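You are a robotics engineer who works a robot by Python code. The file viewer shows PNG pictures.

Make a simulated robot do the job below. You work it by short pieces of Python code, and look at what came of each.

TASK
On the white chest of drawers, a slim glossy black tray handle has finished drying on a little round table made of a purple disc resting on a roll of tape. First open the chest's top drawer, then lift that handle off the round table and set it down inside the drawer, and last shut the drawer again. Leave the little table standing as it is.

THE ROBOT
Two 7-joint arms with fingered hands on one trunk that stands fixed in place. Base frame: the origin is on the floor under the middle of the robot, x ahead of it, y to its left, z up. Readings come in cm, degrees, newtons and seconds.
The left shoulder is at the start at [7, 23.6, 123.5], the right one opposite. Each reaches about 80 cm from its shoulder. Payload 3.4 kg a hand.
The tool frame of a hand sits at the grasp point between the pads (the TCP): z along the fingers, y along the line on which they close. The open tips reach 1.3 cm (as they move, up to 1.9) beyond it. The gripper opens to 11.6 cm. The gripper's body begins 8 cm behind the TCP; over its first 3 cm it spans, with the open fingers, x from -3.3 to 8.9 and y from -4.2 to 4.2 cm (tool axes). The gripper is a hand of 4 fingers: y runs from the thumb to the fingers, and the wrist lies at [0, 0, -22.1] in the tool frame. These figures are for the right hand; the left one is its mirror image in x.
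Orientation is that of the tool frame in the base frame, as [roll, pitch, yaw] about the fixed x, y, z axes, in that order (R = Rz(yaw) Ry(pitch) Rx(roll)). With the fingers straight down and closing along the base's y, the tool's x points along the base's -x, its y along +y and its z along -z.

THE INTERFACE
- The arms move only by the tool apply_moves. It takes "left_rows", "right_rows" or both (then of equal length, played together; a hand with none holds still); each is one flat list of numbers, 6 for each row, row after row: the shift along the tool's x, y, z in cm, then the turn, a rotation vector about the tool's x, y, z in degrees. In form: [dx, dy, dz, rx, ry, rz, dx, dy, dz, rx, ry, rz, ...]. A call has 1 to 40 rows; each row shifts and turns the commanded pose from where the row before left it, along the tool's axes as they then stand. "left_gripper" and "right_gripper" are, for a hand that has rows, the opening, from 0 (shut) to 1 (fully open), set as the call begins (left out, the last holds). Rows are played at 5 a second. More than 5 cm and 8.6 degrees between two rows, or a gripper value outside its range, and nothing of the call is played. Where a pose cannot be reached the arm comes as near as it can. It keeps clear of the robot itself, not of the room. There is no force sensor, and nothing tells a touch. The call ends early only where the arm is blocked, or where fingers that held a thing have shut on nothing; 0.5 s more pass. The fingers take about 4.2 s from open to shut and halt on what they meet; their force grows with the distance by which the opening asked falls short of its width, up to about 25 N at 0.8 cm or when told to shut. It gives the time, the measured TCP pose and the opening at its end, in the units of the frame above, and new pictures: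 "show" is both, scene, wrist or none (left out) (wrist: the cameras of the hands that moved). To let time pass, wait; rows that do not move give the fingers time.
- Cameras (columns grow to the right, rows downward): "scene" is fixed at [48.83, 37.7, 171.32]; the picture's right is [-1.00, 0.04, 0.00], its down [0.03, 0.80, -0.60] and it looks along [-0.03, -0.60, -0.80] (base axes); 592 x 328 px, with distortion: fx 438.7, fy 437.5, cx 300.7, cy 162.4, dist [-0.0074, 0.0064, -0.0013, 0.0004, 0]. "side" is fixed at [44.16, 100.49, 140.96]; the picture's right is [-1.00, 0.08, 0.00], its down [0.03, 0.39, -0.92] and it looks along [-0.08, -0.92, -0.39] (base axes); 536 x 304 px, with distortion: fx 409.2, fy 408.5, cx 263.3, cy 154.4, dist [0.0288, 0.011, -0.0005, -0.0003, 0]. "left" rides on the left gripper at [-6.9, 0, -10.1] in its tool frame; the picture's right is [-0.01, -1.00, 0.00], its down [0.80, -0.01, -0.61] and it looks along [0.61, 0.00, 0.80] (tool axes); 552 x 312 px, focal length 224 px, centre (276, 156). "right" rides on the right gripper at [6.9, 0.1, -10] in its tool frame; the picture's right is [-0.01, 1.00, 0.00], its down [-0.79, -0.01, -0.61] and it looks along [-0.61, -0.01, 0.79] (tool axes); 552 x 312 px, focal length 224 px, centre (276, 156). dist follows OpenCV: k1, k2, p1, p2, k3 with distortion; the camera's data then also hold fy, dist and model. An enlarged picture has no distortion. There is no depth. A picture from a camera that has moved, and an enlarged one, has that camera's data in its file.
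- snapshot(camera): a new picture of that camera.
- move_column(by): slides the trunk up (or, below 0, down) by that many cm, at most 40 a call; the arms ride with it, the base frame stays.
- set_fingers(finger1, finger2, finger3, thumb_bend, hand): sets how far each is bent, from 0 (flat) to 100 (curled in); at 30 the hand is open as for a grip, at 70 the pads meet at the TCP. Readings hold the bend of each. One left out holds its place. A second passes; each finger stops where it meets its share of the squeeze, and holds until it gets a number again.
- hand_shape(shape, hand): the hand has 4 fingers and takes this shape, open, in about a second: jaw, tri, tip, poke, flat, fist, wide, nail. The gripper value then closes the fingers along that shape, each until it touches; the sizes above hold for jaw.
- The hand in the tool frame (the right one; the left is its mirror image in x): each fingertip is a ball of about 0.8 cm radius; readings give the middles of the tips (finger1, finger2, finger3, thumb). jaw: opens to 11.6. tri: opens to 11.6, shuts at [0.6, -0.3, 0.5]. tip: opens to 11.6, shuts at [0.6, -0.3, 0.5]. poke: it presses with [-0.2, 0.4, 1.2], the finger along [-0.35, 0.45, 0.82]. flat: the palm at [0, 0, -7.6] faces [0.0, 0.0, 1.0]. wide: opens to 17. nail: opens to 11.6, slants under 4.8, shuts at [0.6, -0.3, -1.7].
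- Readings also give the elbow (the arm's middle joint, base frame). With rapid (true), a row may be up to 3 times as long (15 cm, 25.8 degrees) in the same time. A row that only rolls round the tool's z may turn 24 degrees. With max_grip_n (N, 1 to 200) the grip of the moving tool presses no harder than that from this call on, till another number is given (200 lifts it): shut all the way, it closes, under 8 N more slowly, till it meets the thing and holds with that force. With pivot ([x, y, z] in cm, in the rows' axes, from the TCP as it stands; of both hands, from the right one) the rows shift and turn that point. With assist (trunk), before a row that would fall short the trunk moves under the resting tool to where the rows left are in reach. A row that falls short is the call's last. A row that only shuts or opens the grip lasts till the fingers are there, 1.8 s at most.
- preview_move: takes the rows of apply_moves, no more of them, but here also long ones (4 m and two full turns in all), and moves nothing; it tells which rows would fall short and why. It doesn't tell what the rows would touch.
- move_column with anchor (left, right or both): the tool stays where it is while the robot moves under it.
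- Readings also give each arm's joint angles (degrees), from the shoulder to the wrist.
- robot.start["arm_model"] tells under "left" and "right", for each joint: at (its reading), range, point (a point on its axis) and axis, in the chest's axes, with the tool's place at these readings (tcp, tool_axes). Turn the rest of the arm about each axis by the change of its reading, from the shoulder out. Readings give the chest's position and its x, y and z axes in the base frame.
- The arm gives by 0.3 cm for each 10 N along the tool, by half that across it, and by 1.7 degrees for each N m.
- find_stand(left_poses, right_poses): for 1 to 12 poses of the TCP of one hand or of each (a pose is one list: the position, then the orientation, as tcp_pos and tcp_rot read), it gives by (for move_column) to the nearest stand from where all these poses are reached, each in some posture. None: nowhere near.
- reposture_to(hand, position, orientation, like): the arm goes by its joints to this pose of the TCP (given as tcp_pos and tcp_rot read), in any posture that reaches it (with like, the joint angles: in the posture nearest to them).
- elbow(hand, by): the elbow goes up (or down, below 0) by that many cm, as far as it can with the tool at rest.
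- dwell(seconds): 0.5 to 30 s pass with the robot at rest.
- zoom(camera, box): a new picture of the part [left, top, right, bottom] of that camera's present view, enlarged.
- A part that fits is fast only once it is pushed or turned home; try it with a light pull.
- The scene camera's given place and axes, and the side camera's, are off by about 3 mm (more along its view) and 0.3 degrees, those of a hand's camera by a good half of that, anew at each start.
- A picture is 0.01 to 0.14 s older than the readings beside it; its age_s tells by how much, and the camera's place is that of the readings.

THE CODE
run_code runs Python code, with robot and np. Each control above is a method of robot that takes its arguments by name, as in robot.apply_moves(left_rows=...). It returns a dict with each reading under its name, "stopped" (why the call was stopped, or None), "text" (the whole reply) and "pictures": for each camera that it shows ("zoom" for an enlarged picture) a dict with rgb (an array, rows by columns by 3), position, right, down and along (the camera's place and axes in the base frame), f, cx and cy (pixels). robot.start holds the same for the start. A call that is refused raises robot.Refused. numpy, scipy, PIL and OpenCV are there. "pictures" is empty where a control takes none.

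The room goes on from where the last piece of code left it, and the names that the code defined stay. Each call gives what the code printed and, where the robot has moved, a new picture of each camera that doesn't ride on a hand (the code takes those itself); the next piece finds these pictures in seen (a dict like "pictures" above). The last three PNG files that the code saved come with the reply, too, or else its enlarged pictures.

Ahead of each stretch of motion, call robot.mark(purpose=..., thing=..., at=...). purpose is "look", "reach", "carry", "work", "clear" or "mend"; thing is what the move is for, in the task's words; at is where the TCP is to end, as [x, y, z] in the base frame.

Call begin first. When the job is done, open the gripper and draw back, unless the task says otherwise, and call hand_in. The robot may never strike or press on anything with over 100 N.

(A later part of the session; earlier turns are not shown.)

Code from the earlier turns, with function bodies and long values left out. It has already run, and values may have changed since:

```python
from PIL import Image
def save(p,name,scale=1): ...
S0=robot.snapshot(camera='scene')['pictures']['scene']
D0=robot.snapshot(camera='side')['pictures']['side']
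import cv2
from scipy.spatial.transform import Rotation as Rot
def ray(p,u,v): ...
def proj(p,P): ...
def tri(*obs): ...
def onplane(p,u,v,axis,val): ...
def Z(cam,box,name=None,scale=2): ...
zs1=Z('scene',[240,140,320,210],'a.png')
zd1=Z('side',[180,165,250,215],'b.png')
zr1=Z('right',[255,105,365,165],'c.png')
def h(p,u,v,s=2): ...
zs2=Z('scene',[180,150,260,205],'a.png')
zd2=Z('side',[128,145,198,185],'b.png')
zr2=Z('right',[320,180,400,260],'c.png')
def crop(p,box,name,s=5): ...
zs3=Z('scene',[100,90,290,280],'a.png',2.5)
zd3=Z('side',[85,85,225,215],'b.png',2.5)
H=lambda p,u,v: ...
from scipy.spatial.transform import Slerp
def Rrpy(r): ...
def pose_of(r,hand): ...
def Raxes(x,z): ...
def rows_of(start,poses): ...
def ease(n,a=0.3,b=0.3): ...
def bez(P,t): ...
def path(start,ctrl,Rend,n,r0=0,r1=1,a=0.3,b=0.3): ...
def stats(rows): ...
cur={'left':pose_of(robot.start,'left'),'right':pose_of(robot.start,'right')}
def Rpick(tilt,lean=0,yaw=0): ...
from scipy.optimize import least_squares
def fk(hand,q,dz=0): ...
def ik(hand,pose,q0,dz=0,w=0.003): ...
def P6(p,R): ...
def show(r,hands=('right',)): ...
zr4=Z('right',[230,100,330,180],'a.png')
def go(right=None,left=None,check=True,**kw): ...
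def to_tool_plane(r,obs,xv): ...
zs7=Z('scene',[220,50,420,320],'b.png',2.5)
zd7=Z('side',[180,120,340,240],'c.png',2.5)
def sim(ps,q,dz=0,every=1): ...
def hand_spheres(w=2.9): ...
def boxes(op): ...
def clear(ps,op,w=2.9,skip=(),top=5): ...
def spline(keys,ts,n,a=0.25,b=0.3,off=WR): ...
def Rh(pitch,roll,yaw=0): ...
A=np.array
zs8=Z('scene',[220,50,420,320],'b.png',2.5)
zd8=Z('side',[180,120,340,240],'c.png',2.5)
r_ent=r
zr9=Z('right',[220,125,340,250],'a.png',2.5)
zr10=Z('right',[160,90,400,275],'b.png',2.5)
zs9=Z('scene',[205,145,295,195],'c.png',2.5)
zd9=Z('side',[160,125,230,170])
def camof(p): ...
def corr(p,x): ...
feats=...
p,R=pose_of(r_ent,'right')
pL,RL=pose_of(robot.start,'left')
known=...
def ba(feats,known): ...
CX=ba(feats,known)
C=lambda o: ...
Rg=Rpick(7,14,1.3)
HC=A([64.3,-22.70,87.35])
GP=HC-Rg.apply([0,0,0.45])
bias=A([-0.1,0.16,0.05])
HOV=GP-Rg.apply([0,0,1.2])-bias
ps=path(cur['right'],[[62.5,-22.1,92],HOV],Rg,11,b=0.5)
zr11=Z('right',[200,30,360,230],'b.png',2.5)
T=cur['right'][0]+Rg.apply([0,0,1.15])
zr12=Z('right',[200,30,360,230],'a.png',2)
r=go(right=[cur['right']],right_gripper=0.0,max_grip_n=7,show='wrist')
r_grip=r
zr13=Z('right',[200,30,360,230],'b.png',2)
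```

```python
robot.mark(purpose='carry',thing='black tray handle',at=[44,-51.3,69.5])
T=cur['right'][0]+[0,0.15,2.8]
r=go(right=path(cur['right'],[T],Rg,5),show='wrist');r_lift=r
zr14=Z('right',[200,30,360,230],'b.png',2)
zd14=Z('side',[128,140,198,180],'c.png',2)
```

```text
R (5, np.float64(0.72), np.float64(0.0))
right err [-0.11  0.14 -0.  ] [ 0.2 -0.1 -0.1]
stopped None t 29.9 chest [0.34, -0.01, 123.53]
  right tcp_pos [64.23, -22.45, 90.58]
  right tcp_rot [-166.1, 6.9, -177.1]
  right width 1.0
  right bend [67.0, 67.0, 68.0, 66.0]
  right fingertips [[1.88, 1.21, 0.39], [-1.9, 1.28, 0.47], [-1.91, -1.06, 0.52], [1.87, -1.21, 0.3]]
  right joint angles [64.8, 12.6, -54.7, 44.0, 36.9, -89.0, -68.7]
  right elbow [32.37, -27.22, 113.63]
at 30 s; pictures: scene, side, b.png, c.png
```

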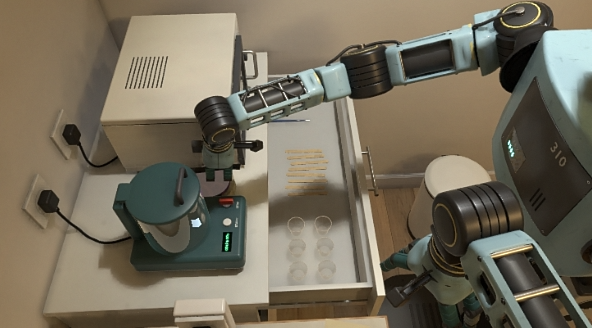

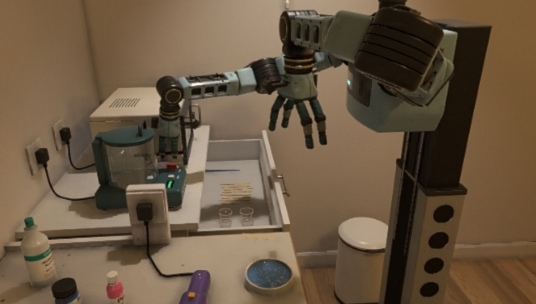

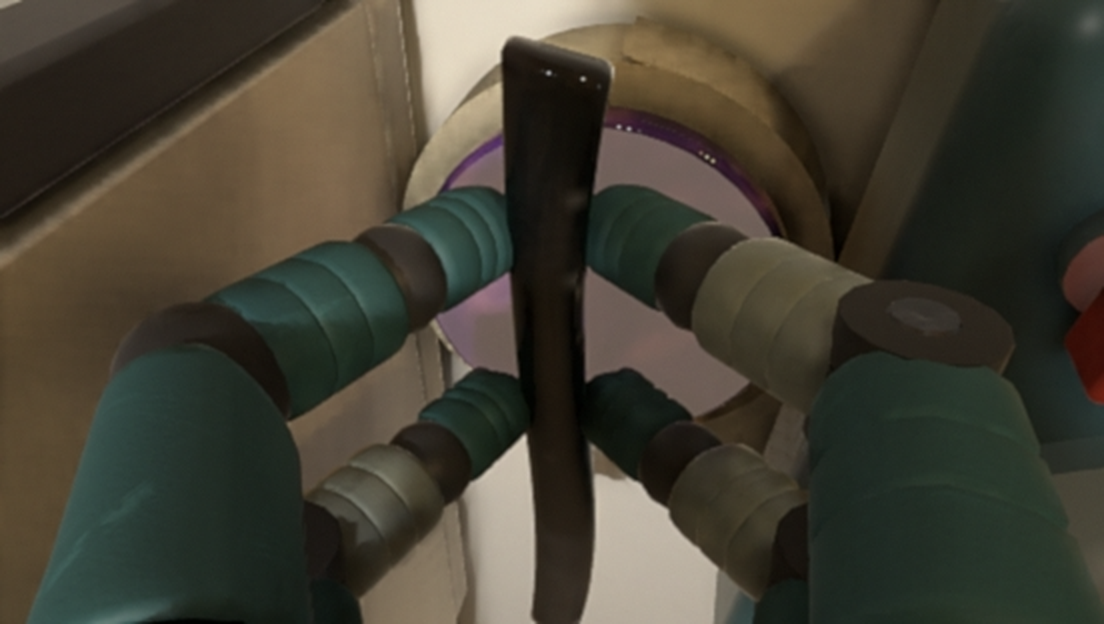

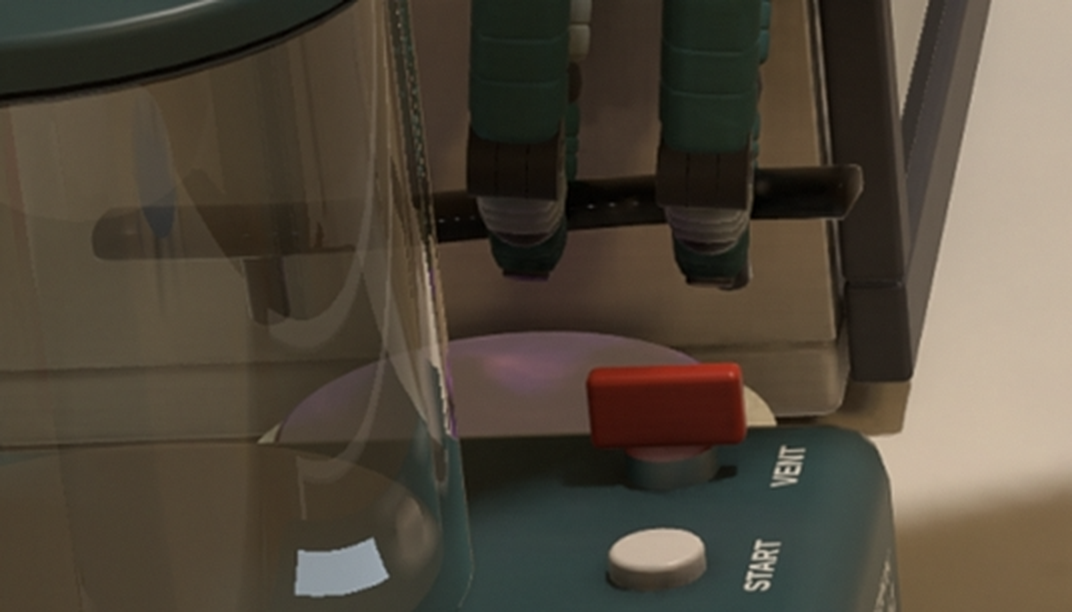

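```python
zs15=Z('scene',[195,120,295,190],'a.png',2)
_hs=hand_spheres
pg,Rgm=pose_of(r_grip,'right')
HS=[tuple(Rgm.inv().apply(A(P)-pg))+(0.6,'handle') for P in [(60.1,-22.7,87.4),(68,-22.4,87.35),(71.8,-22.3,85.8),(62.3,-22.8,85.8),(72,-22.3,87.35),(74.6,-22.3,87.3)]]
def hand_spheres(w=2.9): return _hs(w)+(HS if w<1.5 else [])
Rd=Rot.from_euler('z',-1.5,degrees=True)*Rot.from_euler('y',-0.6,degrees=True)*Rg
def poly(start,segs,Rend,n,a=0.3,b=0.3,r0=0,r1=1,slow=None):
    pts=[];p0=start[0]
    for c in segs:
        pts+=[bez([p0]+list(c),t) for t in np.linspace(0,1,200)];p0=A(c[-1],float)
    pts=A(pts);d=np.linalg.norm(np.diff(pts,axis=0),axis=1)+1e-9
    if slow: d=d*A([slow(q) for q in pts[1:]])
    L=np.r_[0,np.cumsum(d)];L/=L[-1]
    sl_=Slerp([0,1],Rot.concatenate([start[1],Rend]))
    return [(A([np.interp(s,L,pts[:,k]) for k in range(3)]),sl_(float(np.clip((s-r0)/(r1-r0),0,1)))) for s in ease(n,a,b)]
YD=-51.2
y0=cur['right'][0][1]
segs=[[[52,y0,90.5]],[[43,y0,90.3],[41.5,-27,88.5],[41.5,-36,86.5]],[[41.5,-45,84.5],[41.4,YD,82],[41.6,YD,78]],[[41.7,YD,75.5],[44,YD,74.5],[44,YD,71.0]]]
ps=poly(cur['right'],segs,Rd,34,a=0.2,b=0.2,r0=0.3,r1=0.7,slow=lambda q:1+0.7*np.clip((85-q[2])/5,0,1))
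dense=poly(cur['right'],segs,Rd,200,r0=0.3,r1=0.7)
print(clear(dense,25.85,w=1.0,top=9))
print(robot.preview_move(right_rows=rows_of(cur['right'],ps))['text'].split('\n')[0],stats(rows_of(cur['right'],ps)))
sim(ps,r['right_joint angles'],every=3)
```

```text
[('mw', (1.1, 23, 'knuckle')), ('jar', (1.18, 1, 'body')), ('top', (1.19, 151, 'handle')), ('boxfront', (2.42, 198, 'cam')), ('front', (2.8, 199, 'cam')), ('vent', (3.0, 13, 'knuckle')), ('base', (3.56, 25, 'dip')), ('mwhandle', (6.07, 148, 'handle')), ('side', (11.95, 180, 'knuckle'))]
every row is in reach (34, np.float64(2.36), np.float64(0.14))
0 [ 64.1 -22.6  90.6] [ 65.   12.3 -54.8  43.1  36.9 -88.9 -69.1] 0.0 [ 32.4 -27.1 113.5]
3 [ 60.3 -22.6  90.6] [ 58.1  20.9 -54.1  63.4  37.6 -95.7 -62.3] 0.0 [ 30.3 -31.2 111. ]
6 [ 53.7 -22.6  90.5] [  48.9   31.   -52.7   87.3   39.  -102.5  -53.4] 0.0 [ 26.7 -35.7 108.6]
9 [ 46.7 -23.4  90.1] [  39.8   40.5  -51.   106.6   40.5 -105.8  -45.7] 0.0 [ 22.6 -39.6 107.6]
12 [ 42.3 -28.3  88.4] [ 30.5  53.9 -47.8 116.8  42.9 -99.6 -44.6] 0.0 [ 17.7 -44.4 109.1]
15 [ 41.5 -35.1  86.7] [ 24.4  65.5 -44.6 115.5  46.8 -88.  -49.4] 0.0 [ 14.3 -47.6 112.4]
18 [ 41.5 -41.9  85. ] [ 20.2  73.5 -43.2 109.   51.2 -76.3 -56.2] 0.0 [ 12.3 -49.2 115.2]
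21 [ 41.5 -47.6  82.7] [ 17.6  76.1 -43.3 100.   54.2 -67.1 -63.3] 0.0 [ 11.6 -49.6 116. ]
24 [ 41.5 -50.9  79.5] [ 16.7  73.4 -44.3  90.7  54.4 -61.3 -69. ] 0.0 [ 11.8 -49.2 114.8]
27 [ 42.4 -51.2  75.6] [ 18.3  66.  -46.   81.3  51.2 -58.6 -72.1] 0.0 [ 13.  -47.7 111.8]
30 [ 43.9 -51.2  72.4] [ 21.4  58.4 -47.4  70.9  48.9 -56.4 -75.9] 0.0 [ 14.7 -45.8 109.2]
33 [ 44.  -51.2  71. ] [ 22.   56.  -48.   67.1  48.2 -54.8 -77. ] 0.0 [ 15.2 -45.  108.4]
at 30 s; pictures: scene, side, a.png
```

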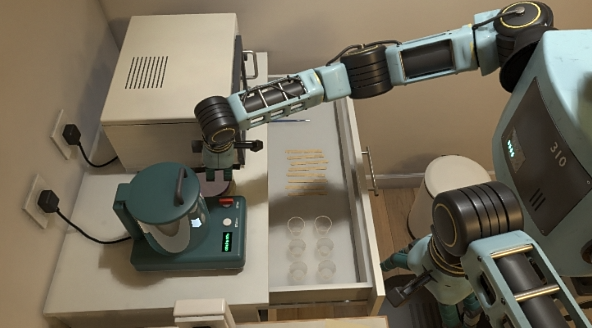

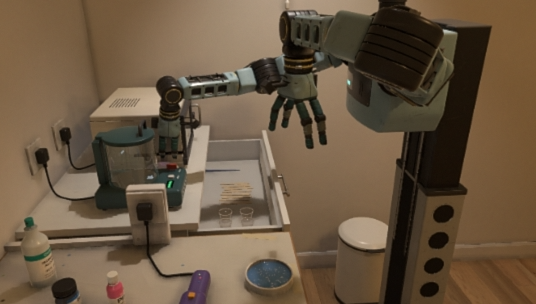

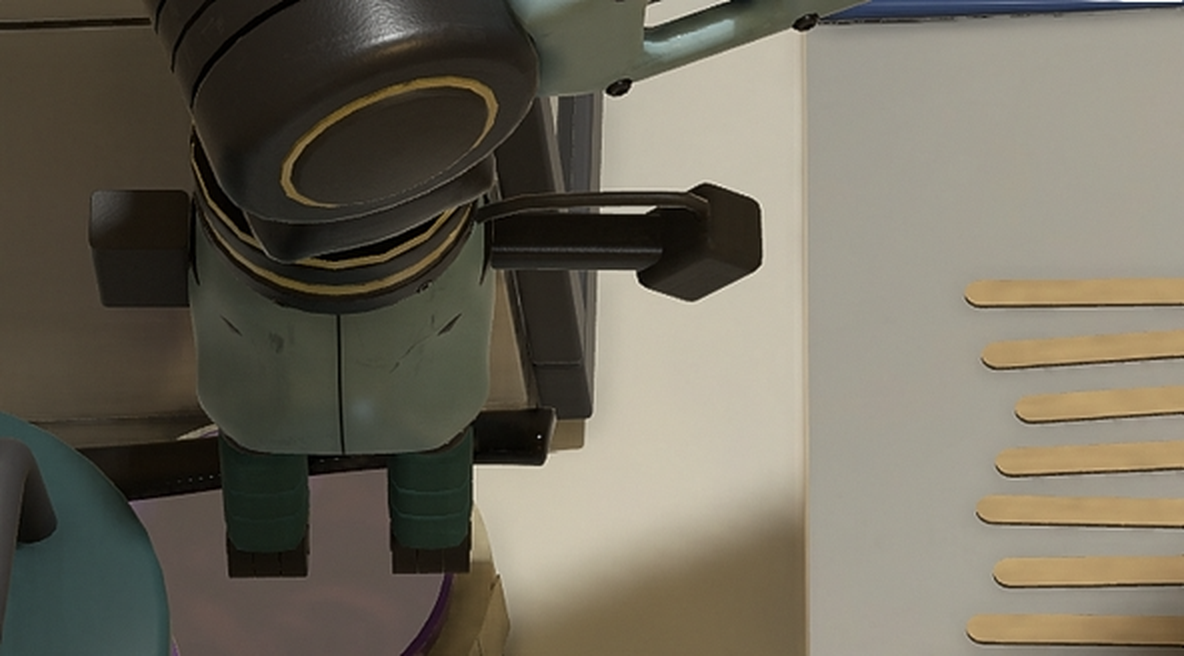

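```python
e=onplane(*C(h(zs15,806,300)),2,81.8);print('top edge',e);assert e[0]>53.4
robot.mark(purpose='carry',thing='black tray handle',at=[44,YD,69.5])
r=go(right=ps,show='wrist');r_in=r
save(r['pictures']['right'],'a.png',2)
zr16=Z('right',[200,30,360,230])
u,v=proj(S0,[45,YD,70]);zs16=Z('scene',[int(u-45),int(v-30),int(u+45),int(v+20)],'b.png',2)
u,v=proj(D0,[45,YD,70]);zd16=Z('side',[int(u-36),int(v-22),int(u+36),int(v+18)],'c.png',2)
```

```text
top edge [ 53.67 -33.28  81.8 ]
R (34, np.float64(2.36), np.float64(0.14))
right err [-0.11 -0.03  0.12] [-0.1  0.1  0.2]
stopped None t 37.9 chest [0.23, -0.07, 123.49]
  right tcp_pos [43.89, -51.23, 71.12]
  right tcp_rot [-165.8, 7.3, -178.3]
  right width 0.96
  right bend [67.0, 67.0, 68.0, 66.0]
  right fingertips [[1.88, 1.21, 0.39], [-1.9, 1.28, 0.47], [-1.91, -1.06, 0.52], [1.87, -1.21, 0.3]]
  right joint angles [21.3, 56.4, -47.5, 68.4, 47.6, -55.2, -76.3]
  right elbow [15.01, -45.41, 108.52]
at 38 s; pictures: scene, side, a.png, b.png, c.png
```

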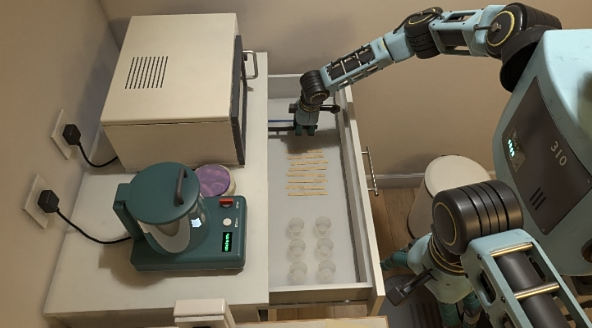

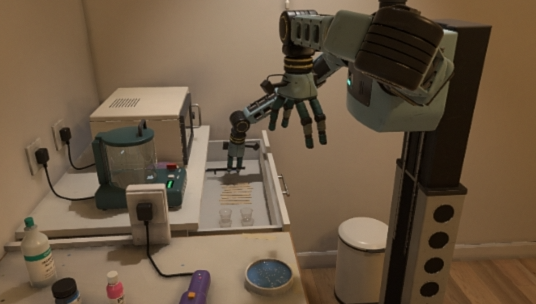

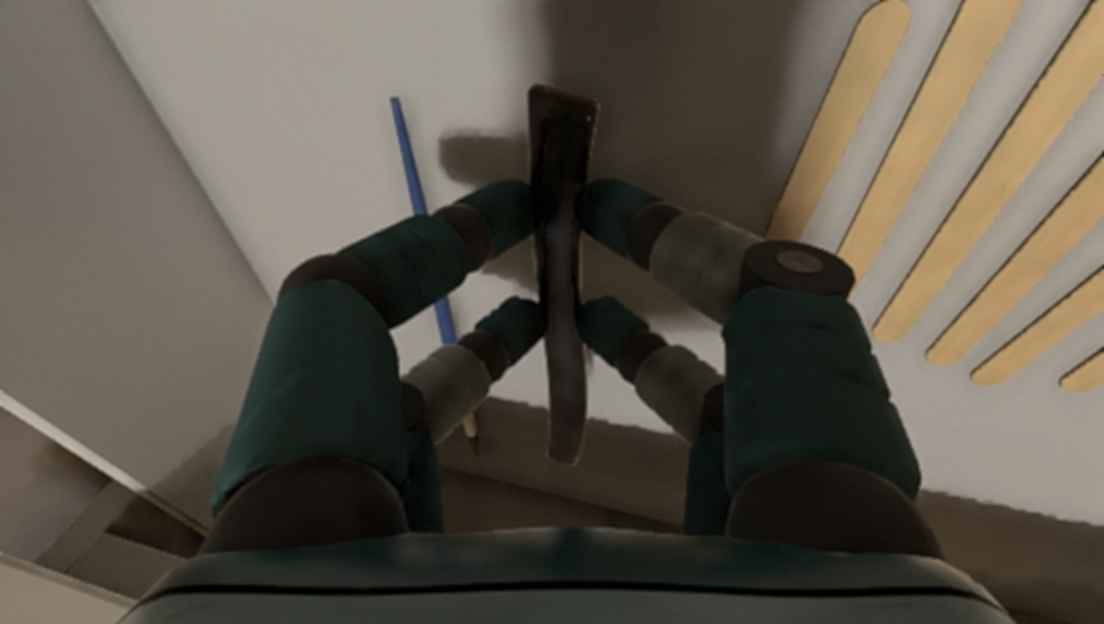

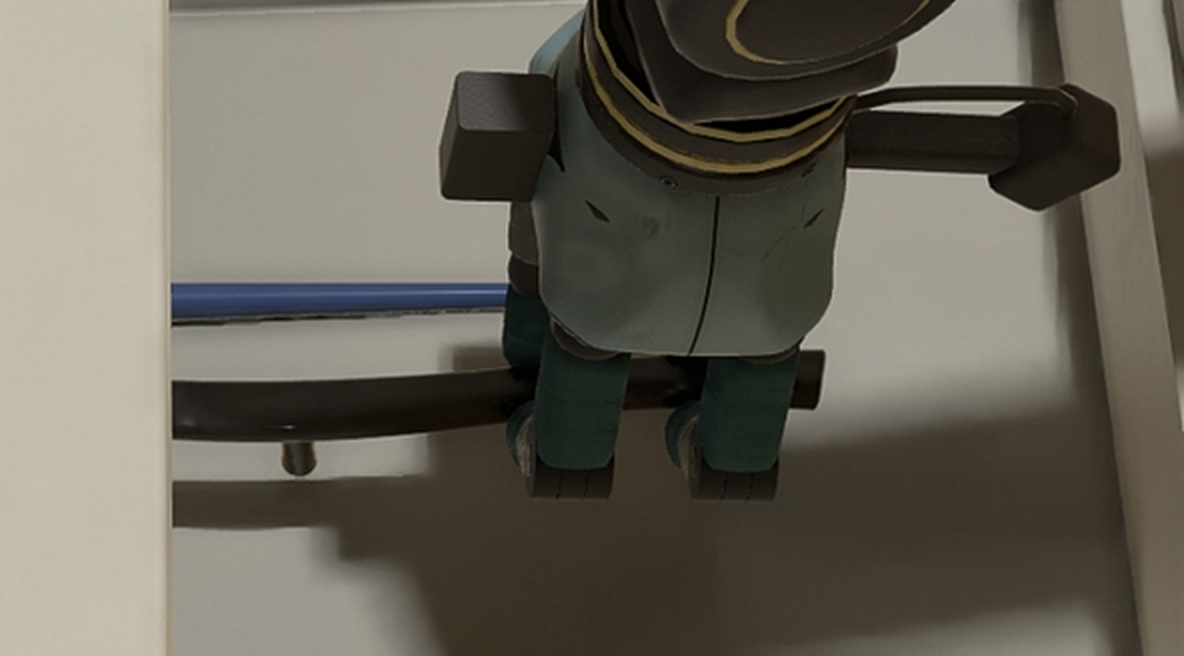

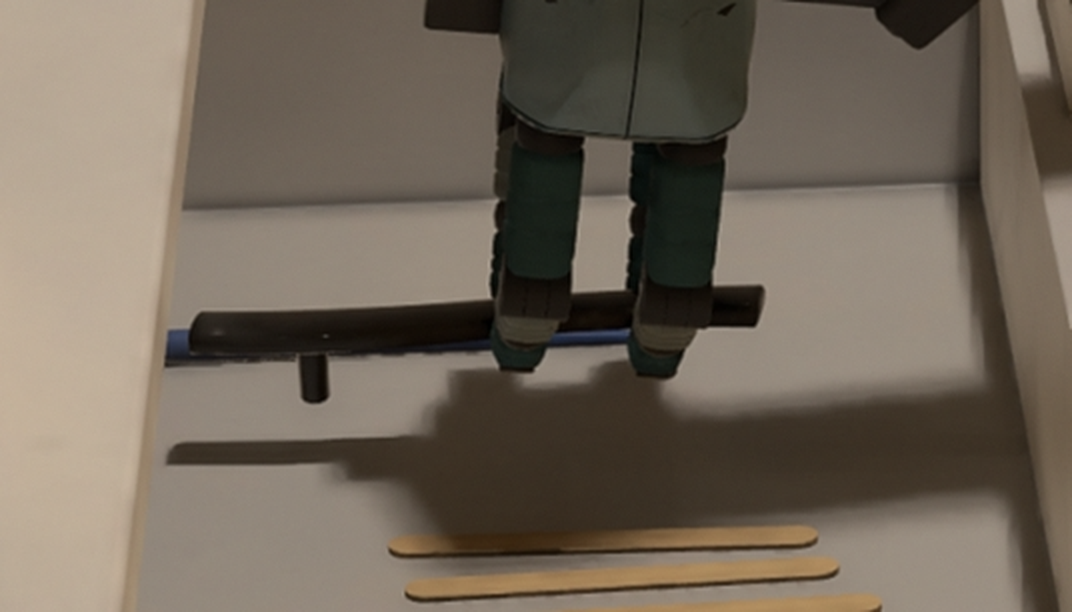

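```python
def gam(a,g=0.55): return ((a/255.)**g*255).astype('uint8')
im=np.concatenate([gam(z['rgb'][:,225:330]) for z in (zr12,zr13,zr14,zr16)],axis=1)
Image.fromarray(im).resize((im.shape[1]*3,im.shape[0]*3),Image.BICUBIC).save('a.png')
pw=r_in['pictures']['right']
print('brush tip',tri(C(h(pw,394,97)),C(H(zd8,543,319))),tri(C(h(pw,394,97)),C(H(zd8,543,319)),C(H(zs8,708,212))))
print('stick1 tip',tri(C(h(pw,893,-1)),C(h(zd16,817,535))))
print('stick3 far tip',tri(C(h(pw,882,342)),C(H(zd8,439,443))))
print('stick4 far tip',tri(C(h(pw,934,364)),C(H(zd8,428,460))))
print('far leg foot',tri(C(h(zs16,299,462)),C(h(zd16,315,398))))
p,R=pose_of(r_in,'right')
for P in [(71.84,-22.3,85.25),(62.33,-22.78,85.28),(75,-22.34,87.32),(59.64,-22.67,87.39)]:
    Q=p+R.apply(Rgm.inv().apply(A(P)-pg));print(Q.round(2),proj(corr(zs16,CX),Q)*2+.5,proj(corr(zd16,CX),Q)*2+.5,proj(corr(pw,CX),Q)*2+.5)
print('far end',tri(C(h(zd16,193,333)),C(h(pw,564,458))),'near end',tri(C(h(zd16,760,305)),C(h(pw,564,98))))
crop(zd16,(80,130,400,240),'b.png',4)
```

```text
brush tip (array([ 41.1 , -57.29,  67.1 ]), [0.05, 0.05]) (array([ 41.12, -57.4 ,  67.08]), [0.11, 0.02, 0.11])
stick1 tip (array([ 38.05, -44.57,  67.09]), [0.03, 0.03])
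stick3 far tip (array([ 47.92, -40.24,  67.13]), [0.03, 0.03])
stick4 far tip (array([ 48.58, -38.24,  67.08]), [0.06, 0.06])
far leg foot (array([ 51.36, -51.04,  68.54]), [0.02, 0.02])
[ 51.44 -51.07  68.64] [294.37228649 458.20357041] [312.59328193 394.17387713] [570.30508667 376.44502671]
[ 41.93 -51.31  68.61] [698.18102654 437.68881079] [662.06135515 379.17221576] [568.40942563 165.89900715]
[ 54.59 -51.18  70.74] [155.24731515 400.1603344 ] [192.48931103 326.85662543] [556.2066683  455.75763676]
[ 39.22 -51.13  70.7 ] [816.02858861 380.77776636] [759.500078   309.36429822] [556.42102991  89.28735393]
far end (array([ 54.56, -50.81,  70.74]), [0.02, 0.02]) near end (array([ 39.25, -50.9 ,  70.95]), [0.04, 0.04])
at 38 s; pictures: a.png, b.png
```

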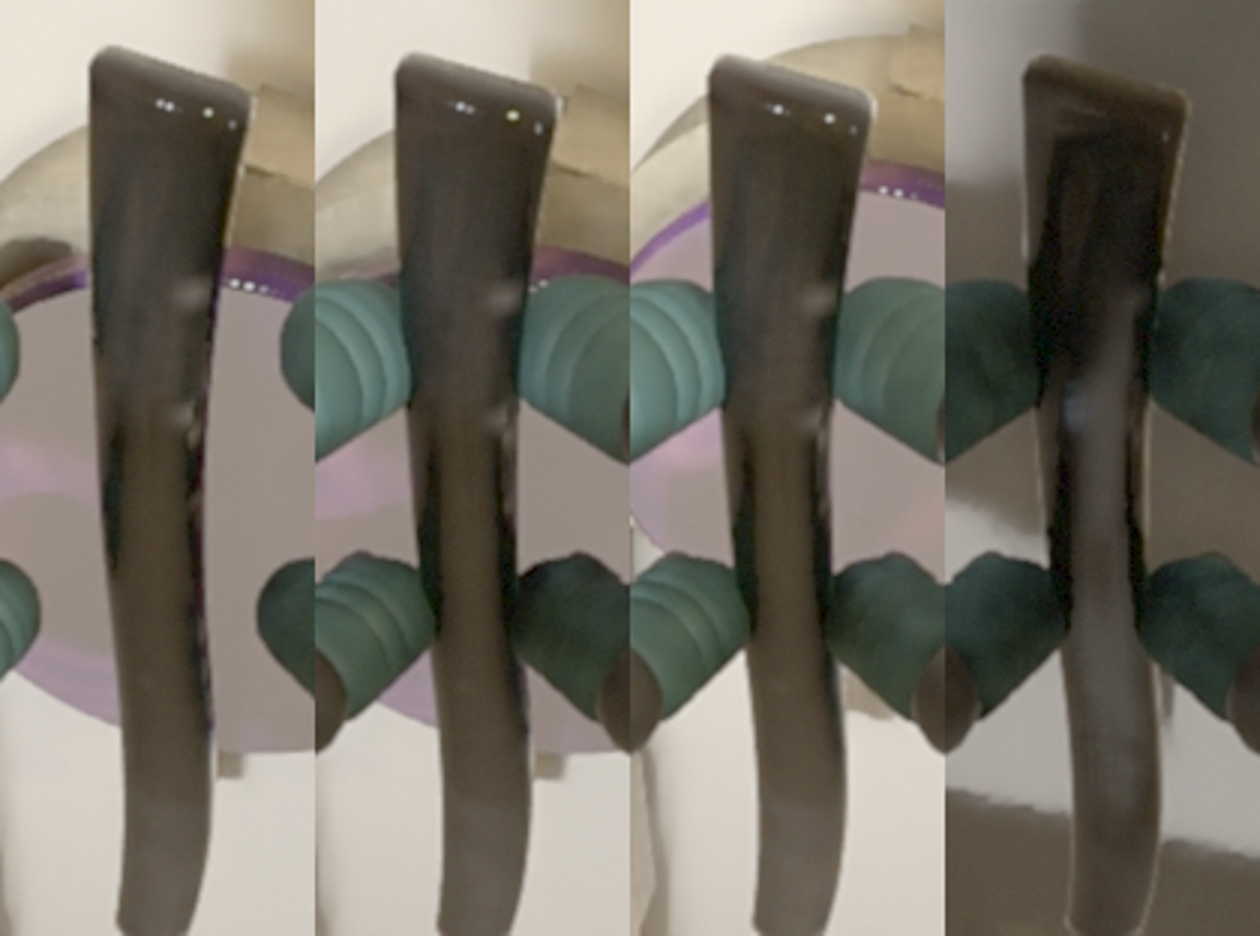

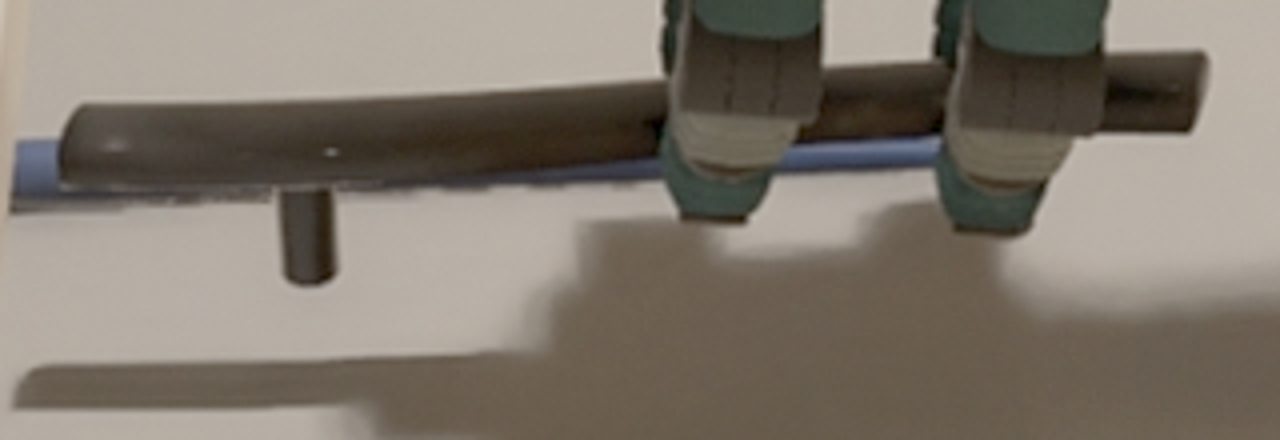

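```python
T=cur['right'][0]+[0,0,-1.72]
Rd2=Rot.from_euler('y',-0.2,degrees=True)*Rd
r=go(right=path(cur['right'],[T],Rd2,6,b=0.6),show='wrist');r_dn=r
zr17=Z('right',[200,30,360,230])
u,v=proj(S0,[45,YD,70]);BS=[int(u-45),int(v-30),int(u+45),int(v+20)];zs17=Z('scene',BS,'b.png',2)
u,v=proj(D0,[45,YD,70]);BD=[int(u-36),int(v-22),int(u+36),int(v+18)];zd17=Z('side',BD,'c.png',2)
im=np.concatenate([gam(z['rgb'][:,205:350]) for z in (zr16,zr17)],axis=1)
Image.fromarray(im).resize((im.shape[1]*3,im.shape[0]*3),Image.BICUBIC).save('a.png')
```

```text
R (6, np.float64(0.42), np.float64(0.05))
right err [0.05 0.02 0.1 ] [-0.1 -0.   0.2]
stopped None t 39.3 chest [0.24, -0.07, 123.49]
  right tcp_pos [44.05, -51.18, 69.38]
  right tcp_rot [-165.8, 7.6, -178.3]
  right width 0.97
  right bend [67.0, 67.0, 68.0, 66.0]
  right fingertips [[1.88, 1.21, 0.39], [-1.92, 1.3, 0.4], [-1.91, -1.06, 0.52], [1.87, -1.21, 0.3]]
  right joint angles [21.7, 53.7, -48.0, 63.9, 46.9, -52.7, -77.6]
  right elbow [15.54, -44.41, 107.63]
at 39 s; pictures: scene, side, b.png, c.png, a.png
```

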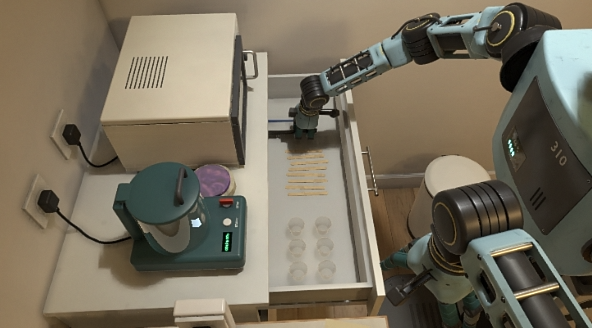

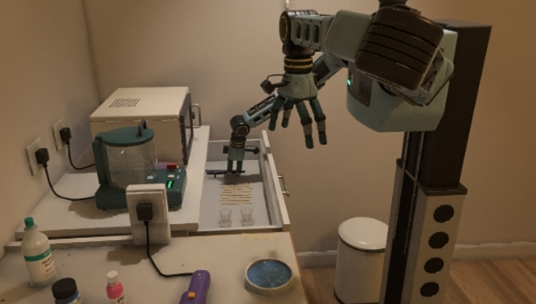

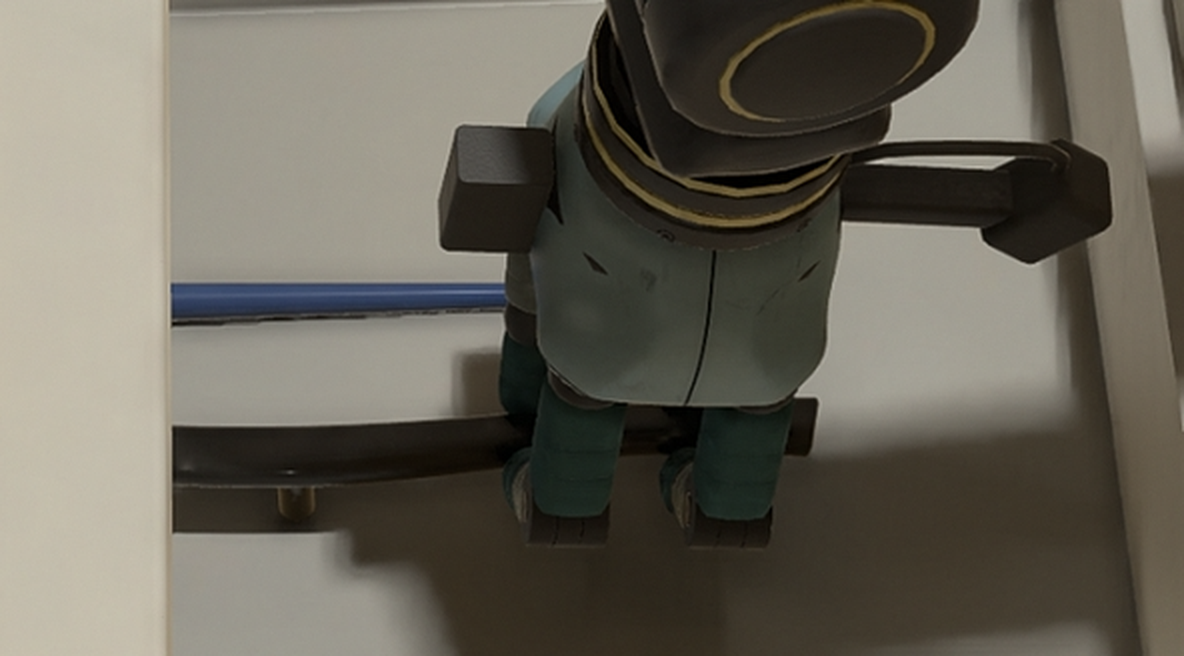

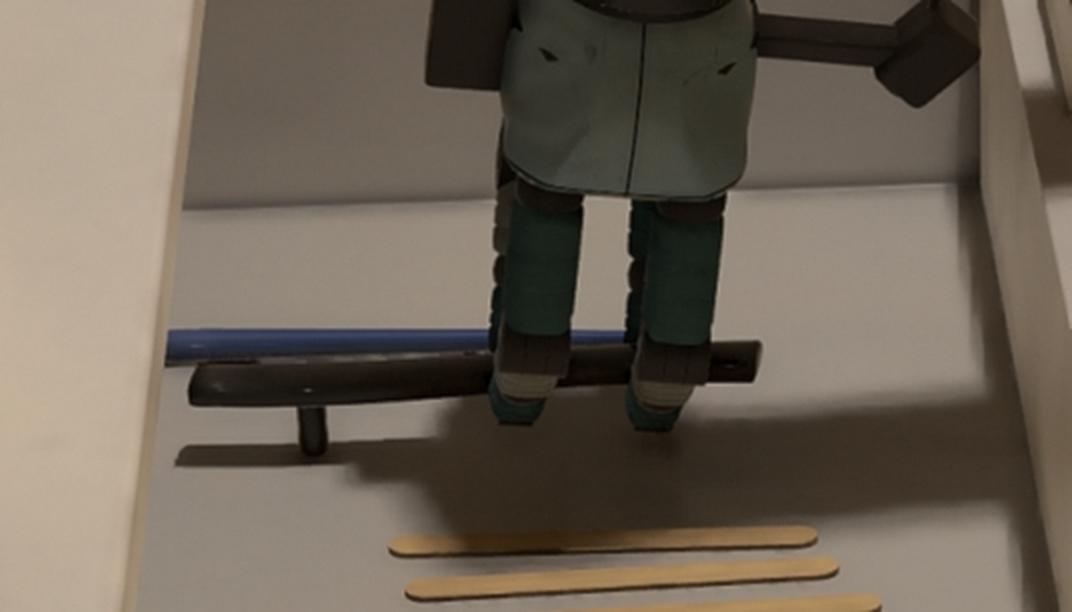

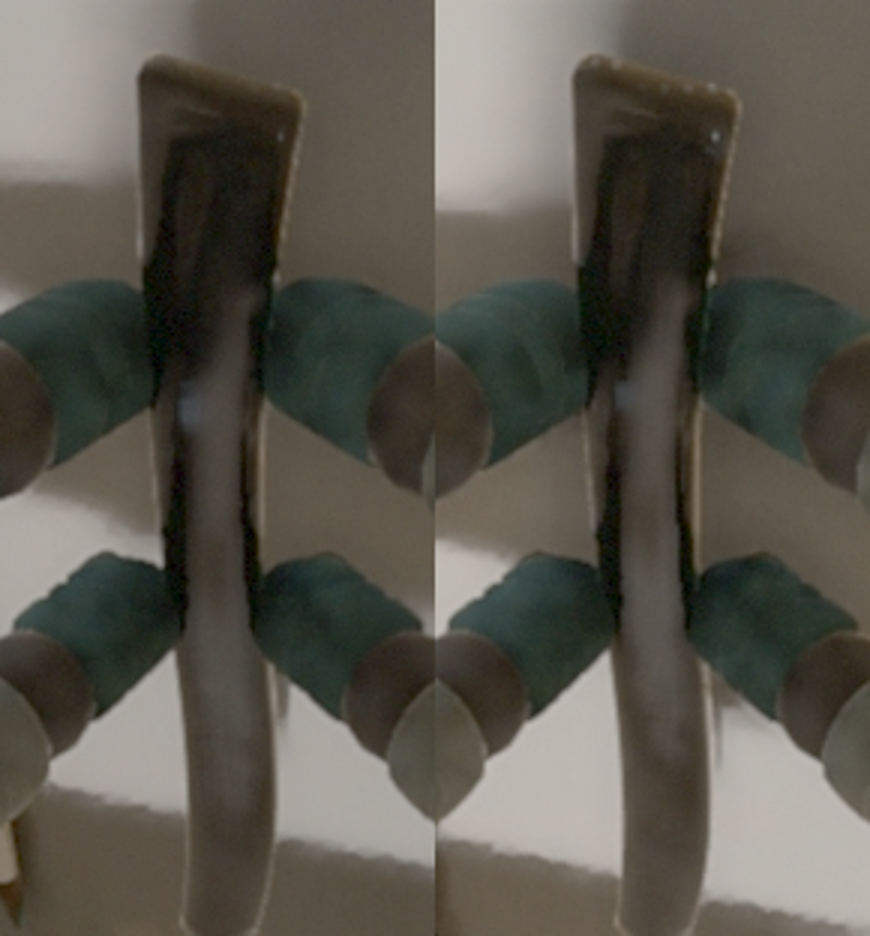

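```python
T=cur['right'][0]+[0,0,-0.16]
r=go(right=path(cur['right'],[T],Rd2,2),show='wrist');r_dn=r
zr18=Z('right',[200,30,360,230])
zd18=Z('side',BD,'c.png',2)
im=np.concatenate([gam(z['rgb'][:,205:350]) for z in (zr16,zr17,zr18)],axis=1)
Image.fromarray(im).resize((im.shape[1]*3,im.shape[0]*3),Image.BICUBIC).save('a.png')
def shift(a,b,box):
    x0,y0,x1,y1=box;g=lambda z:cv2.resize(cv2.cvtColor(z['rgb'],cv2.COLOR_RGB2GRAY),None,fx=6,fy=6,interpolation=cv2.INTER_CUBIC)
    A_,B_=g(a),g(b);t=A_[y0*6:y1*6,x0*6:x1*6];m=cv2.matchTemplate(B_[y0*6-36:y1*6+36,x0*6-36:x1*6+36],t,cv2.TM_CCOEFF_NORMED)
    return (A(cv2.minMaxLoc(m)[3])-36)/6
print('far end',shift(zd17,zd18,(92,190,140,208)),'near end',shift(zd17,zd18,(362,165,386,196)),'body',shift(zd17,zd18,(440,30,480,60)))
```

```text
R (2, np.float64(0.08), np.float64(0.0))
right err [0.1  0.18 0.08] [-0.2 -0.1  0.3]
stopped None t 40.0 chest [0.23, -0.07, 123.49]
  right tcp_pos [44.1, -51.02, 69.2]
  right tcp_rot [-165.7, 7.7, -178.2]
  right width 1.04
  right bend [68.0, 67.0, 67.0, 66.0]
  right fingertips [[1.88, 1.21, 0.39], [-1.86, 1.16, 0.41], [-1.85, -1.23, 0.5], [1.87, -1.21, 0.3]]
  right joint angles [21.7, 53.4, -48.0, 63.6, 46.7, -52.5, -77.5]
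  right elbow [15.48, -44.44, 107.69]
far end [0.16666667 1.5       ] near end [0.16666667 3.16666667] body [0.33333333 3.66666667]
at 40 s; pictures: scene, side, c.png, a.png
```

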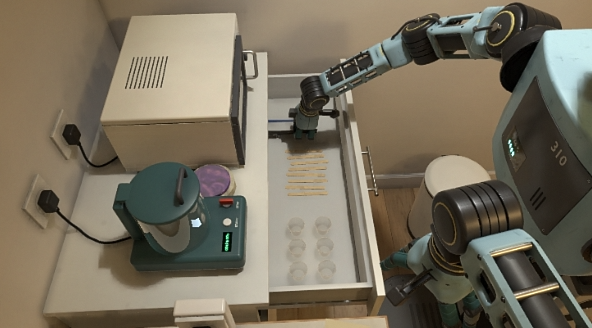

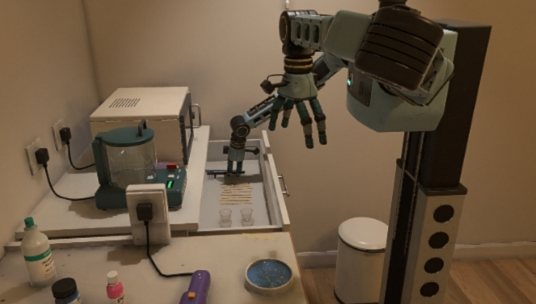

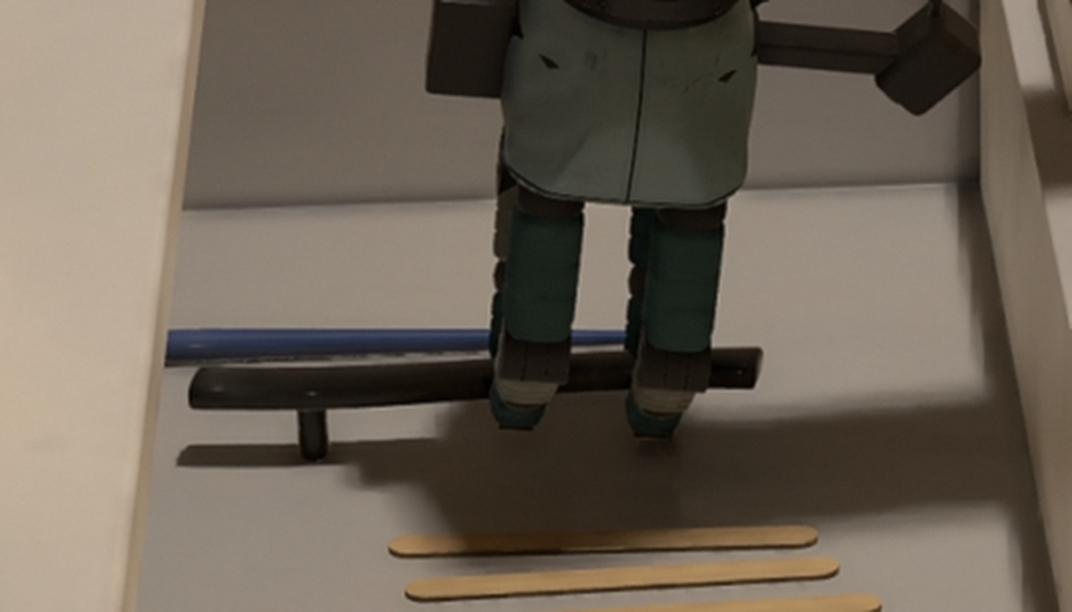

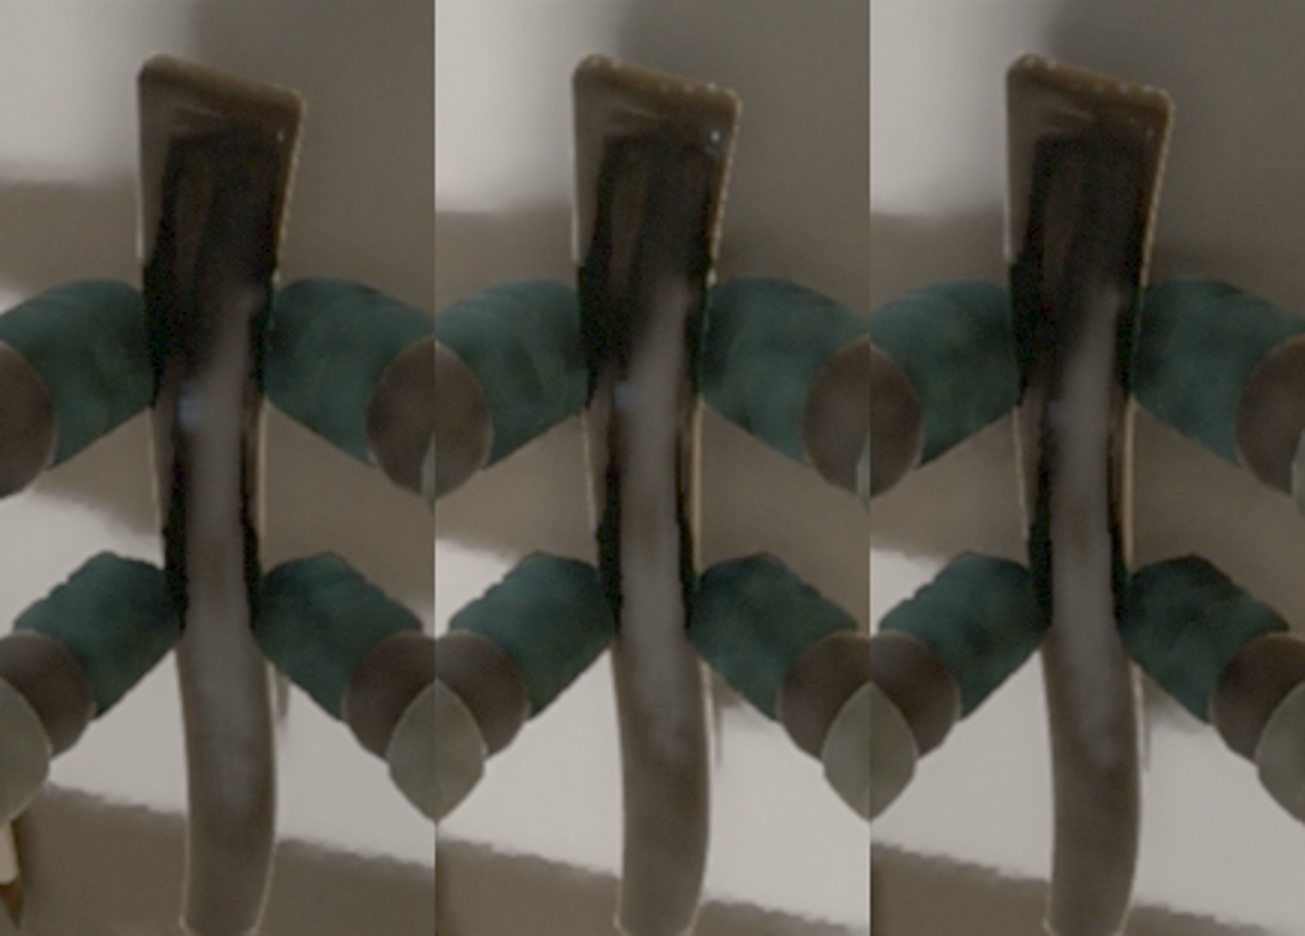

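```python
robot.mark(purpose='clear',thing='black tray handle',at=[42,-49,84])
r=go(right=[cur['right']],right_gripper=0.24,show='wrist');r_rel=r
zr19=Z('right',[200,30,360,230],'a.png',2)
zd19=Z('side',BD,'b.png',2)
zs20=Z('scene',[335,135,405,205]);zd20=Z('side',[258,162,318,208])
im=Image.new('RGB',(1184,656+612));im.paste(Image.fromarray(zs20['rgb']).resize((1184,656),Image.LANCZOS),(0,0));im.paste(Image.fromarray(zd20['rgb']).resize((zd20['rgb'].shape[1]*2,zd20['rgb'].shape[0]*2),Image.LANCZOS),(0,656));im.save('c.png')
```

```text
R (1, np.float64(0.0), np.float64(0.0))
right err [0.09 0.19 0.08] [-0.2 -0.1  0.3]
stopped None t 41.1 chest [0.22, -0.07, 123.49]
  right tcp_pos [44.09, -51.01, 69.2]
  right tcp_rot [-165.7, 7.7, -178.2]
  right width 2.93
  right bend [60.0, 61.0, 60.0, 60.0]
  right fingertips [[1.91, 2.19, 0.46], [-1.87, 2.28, 0.44], [-1.85, -2.24, 0.47], [1.88, -2.16, 0.42]]
  right joint angles [21.7, 53.4, -48.0, 63.6, 46.7, -52.5, -77.5]
  right elbow [15.48, -44.44, 107.69]
at 41 s; pictures: scene, side, a.png, b.png, c.png
```

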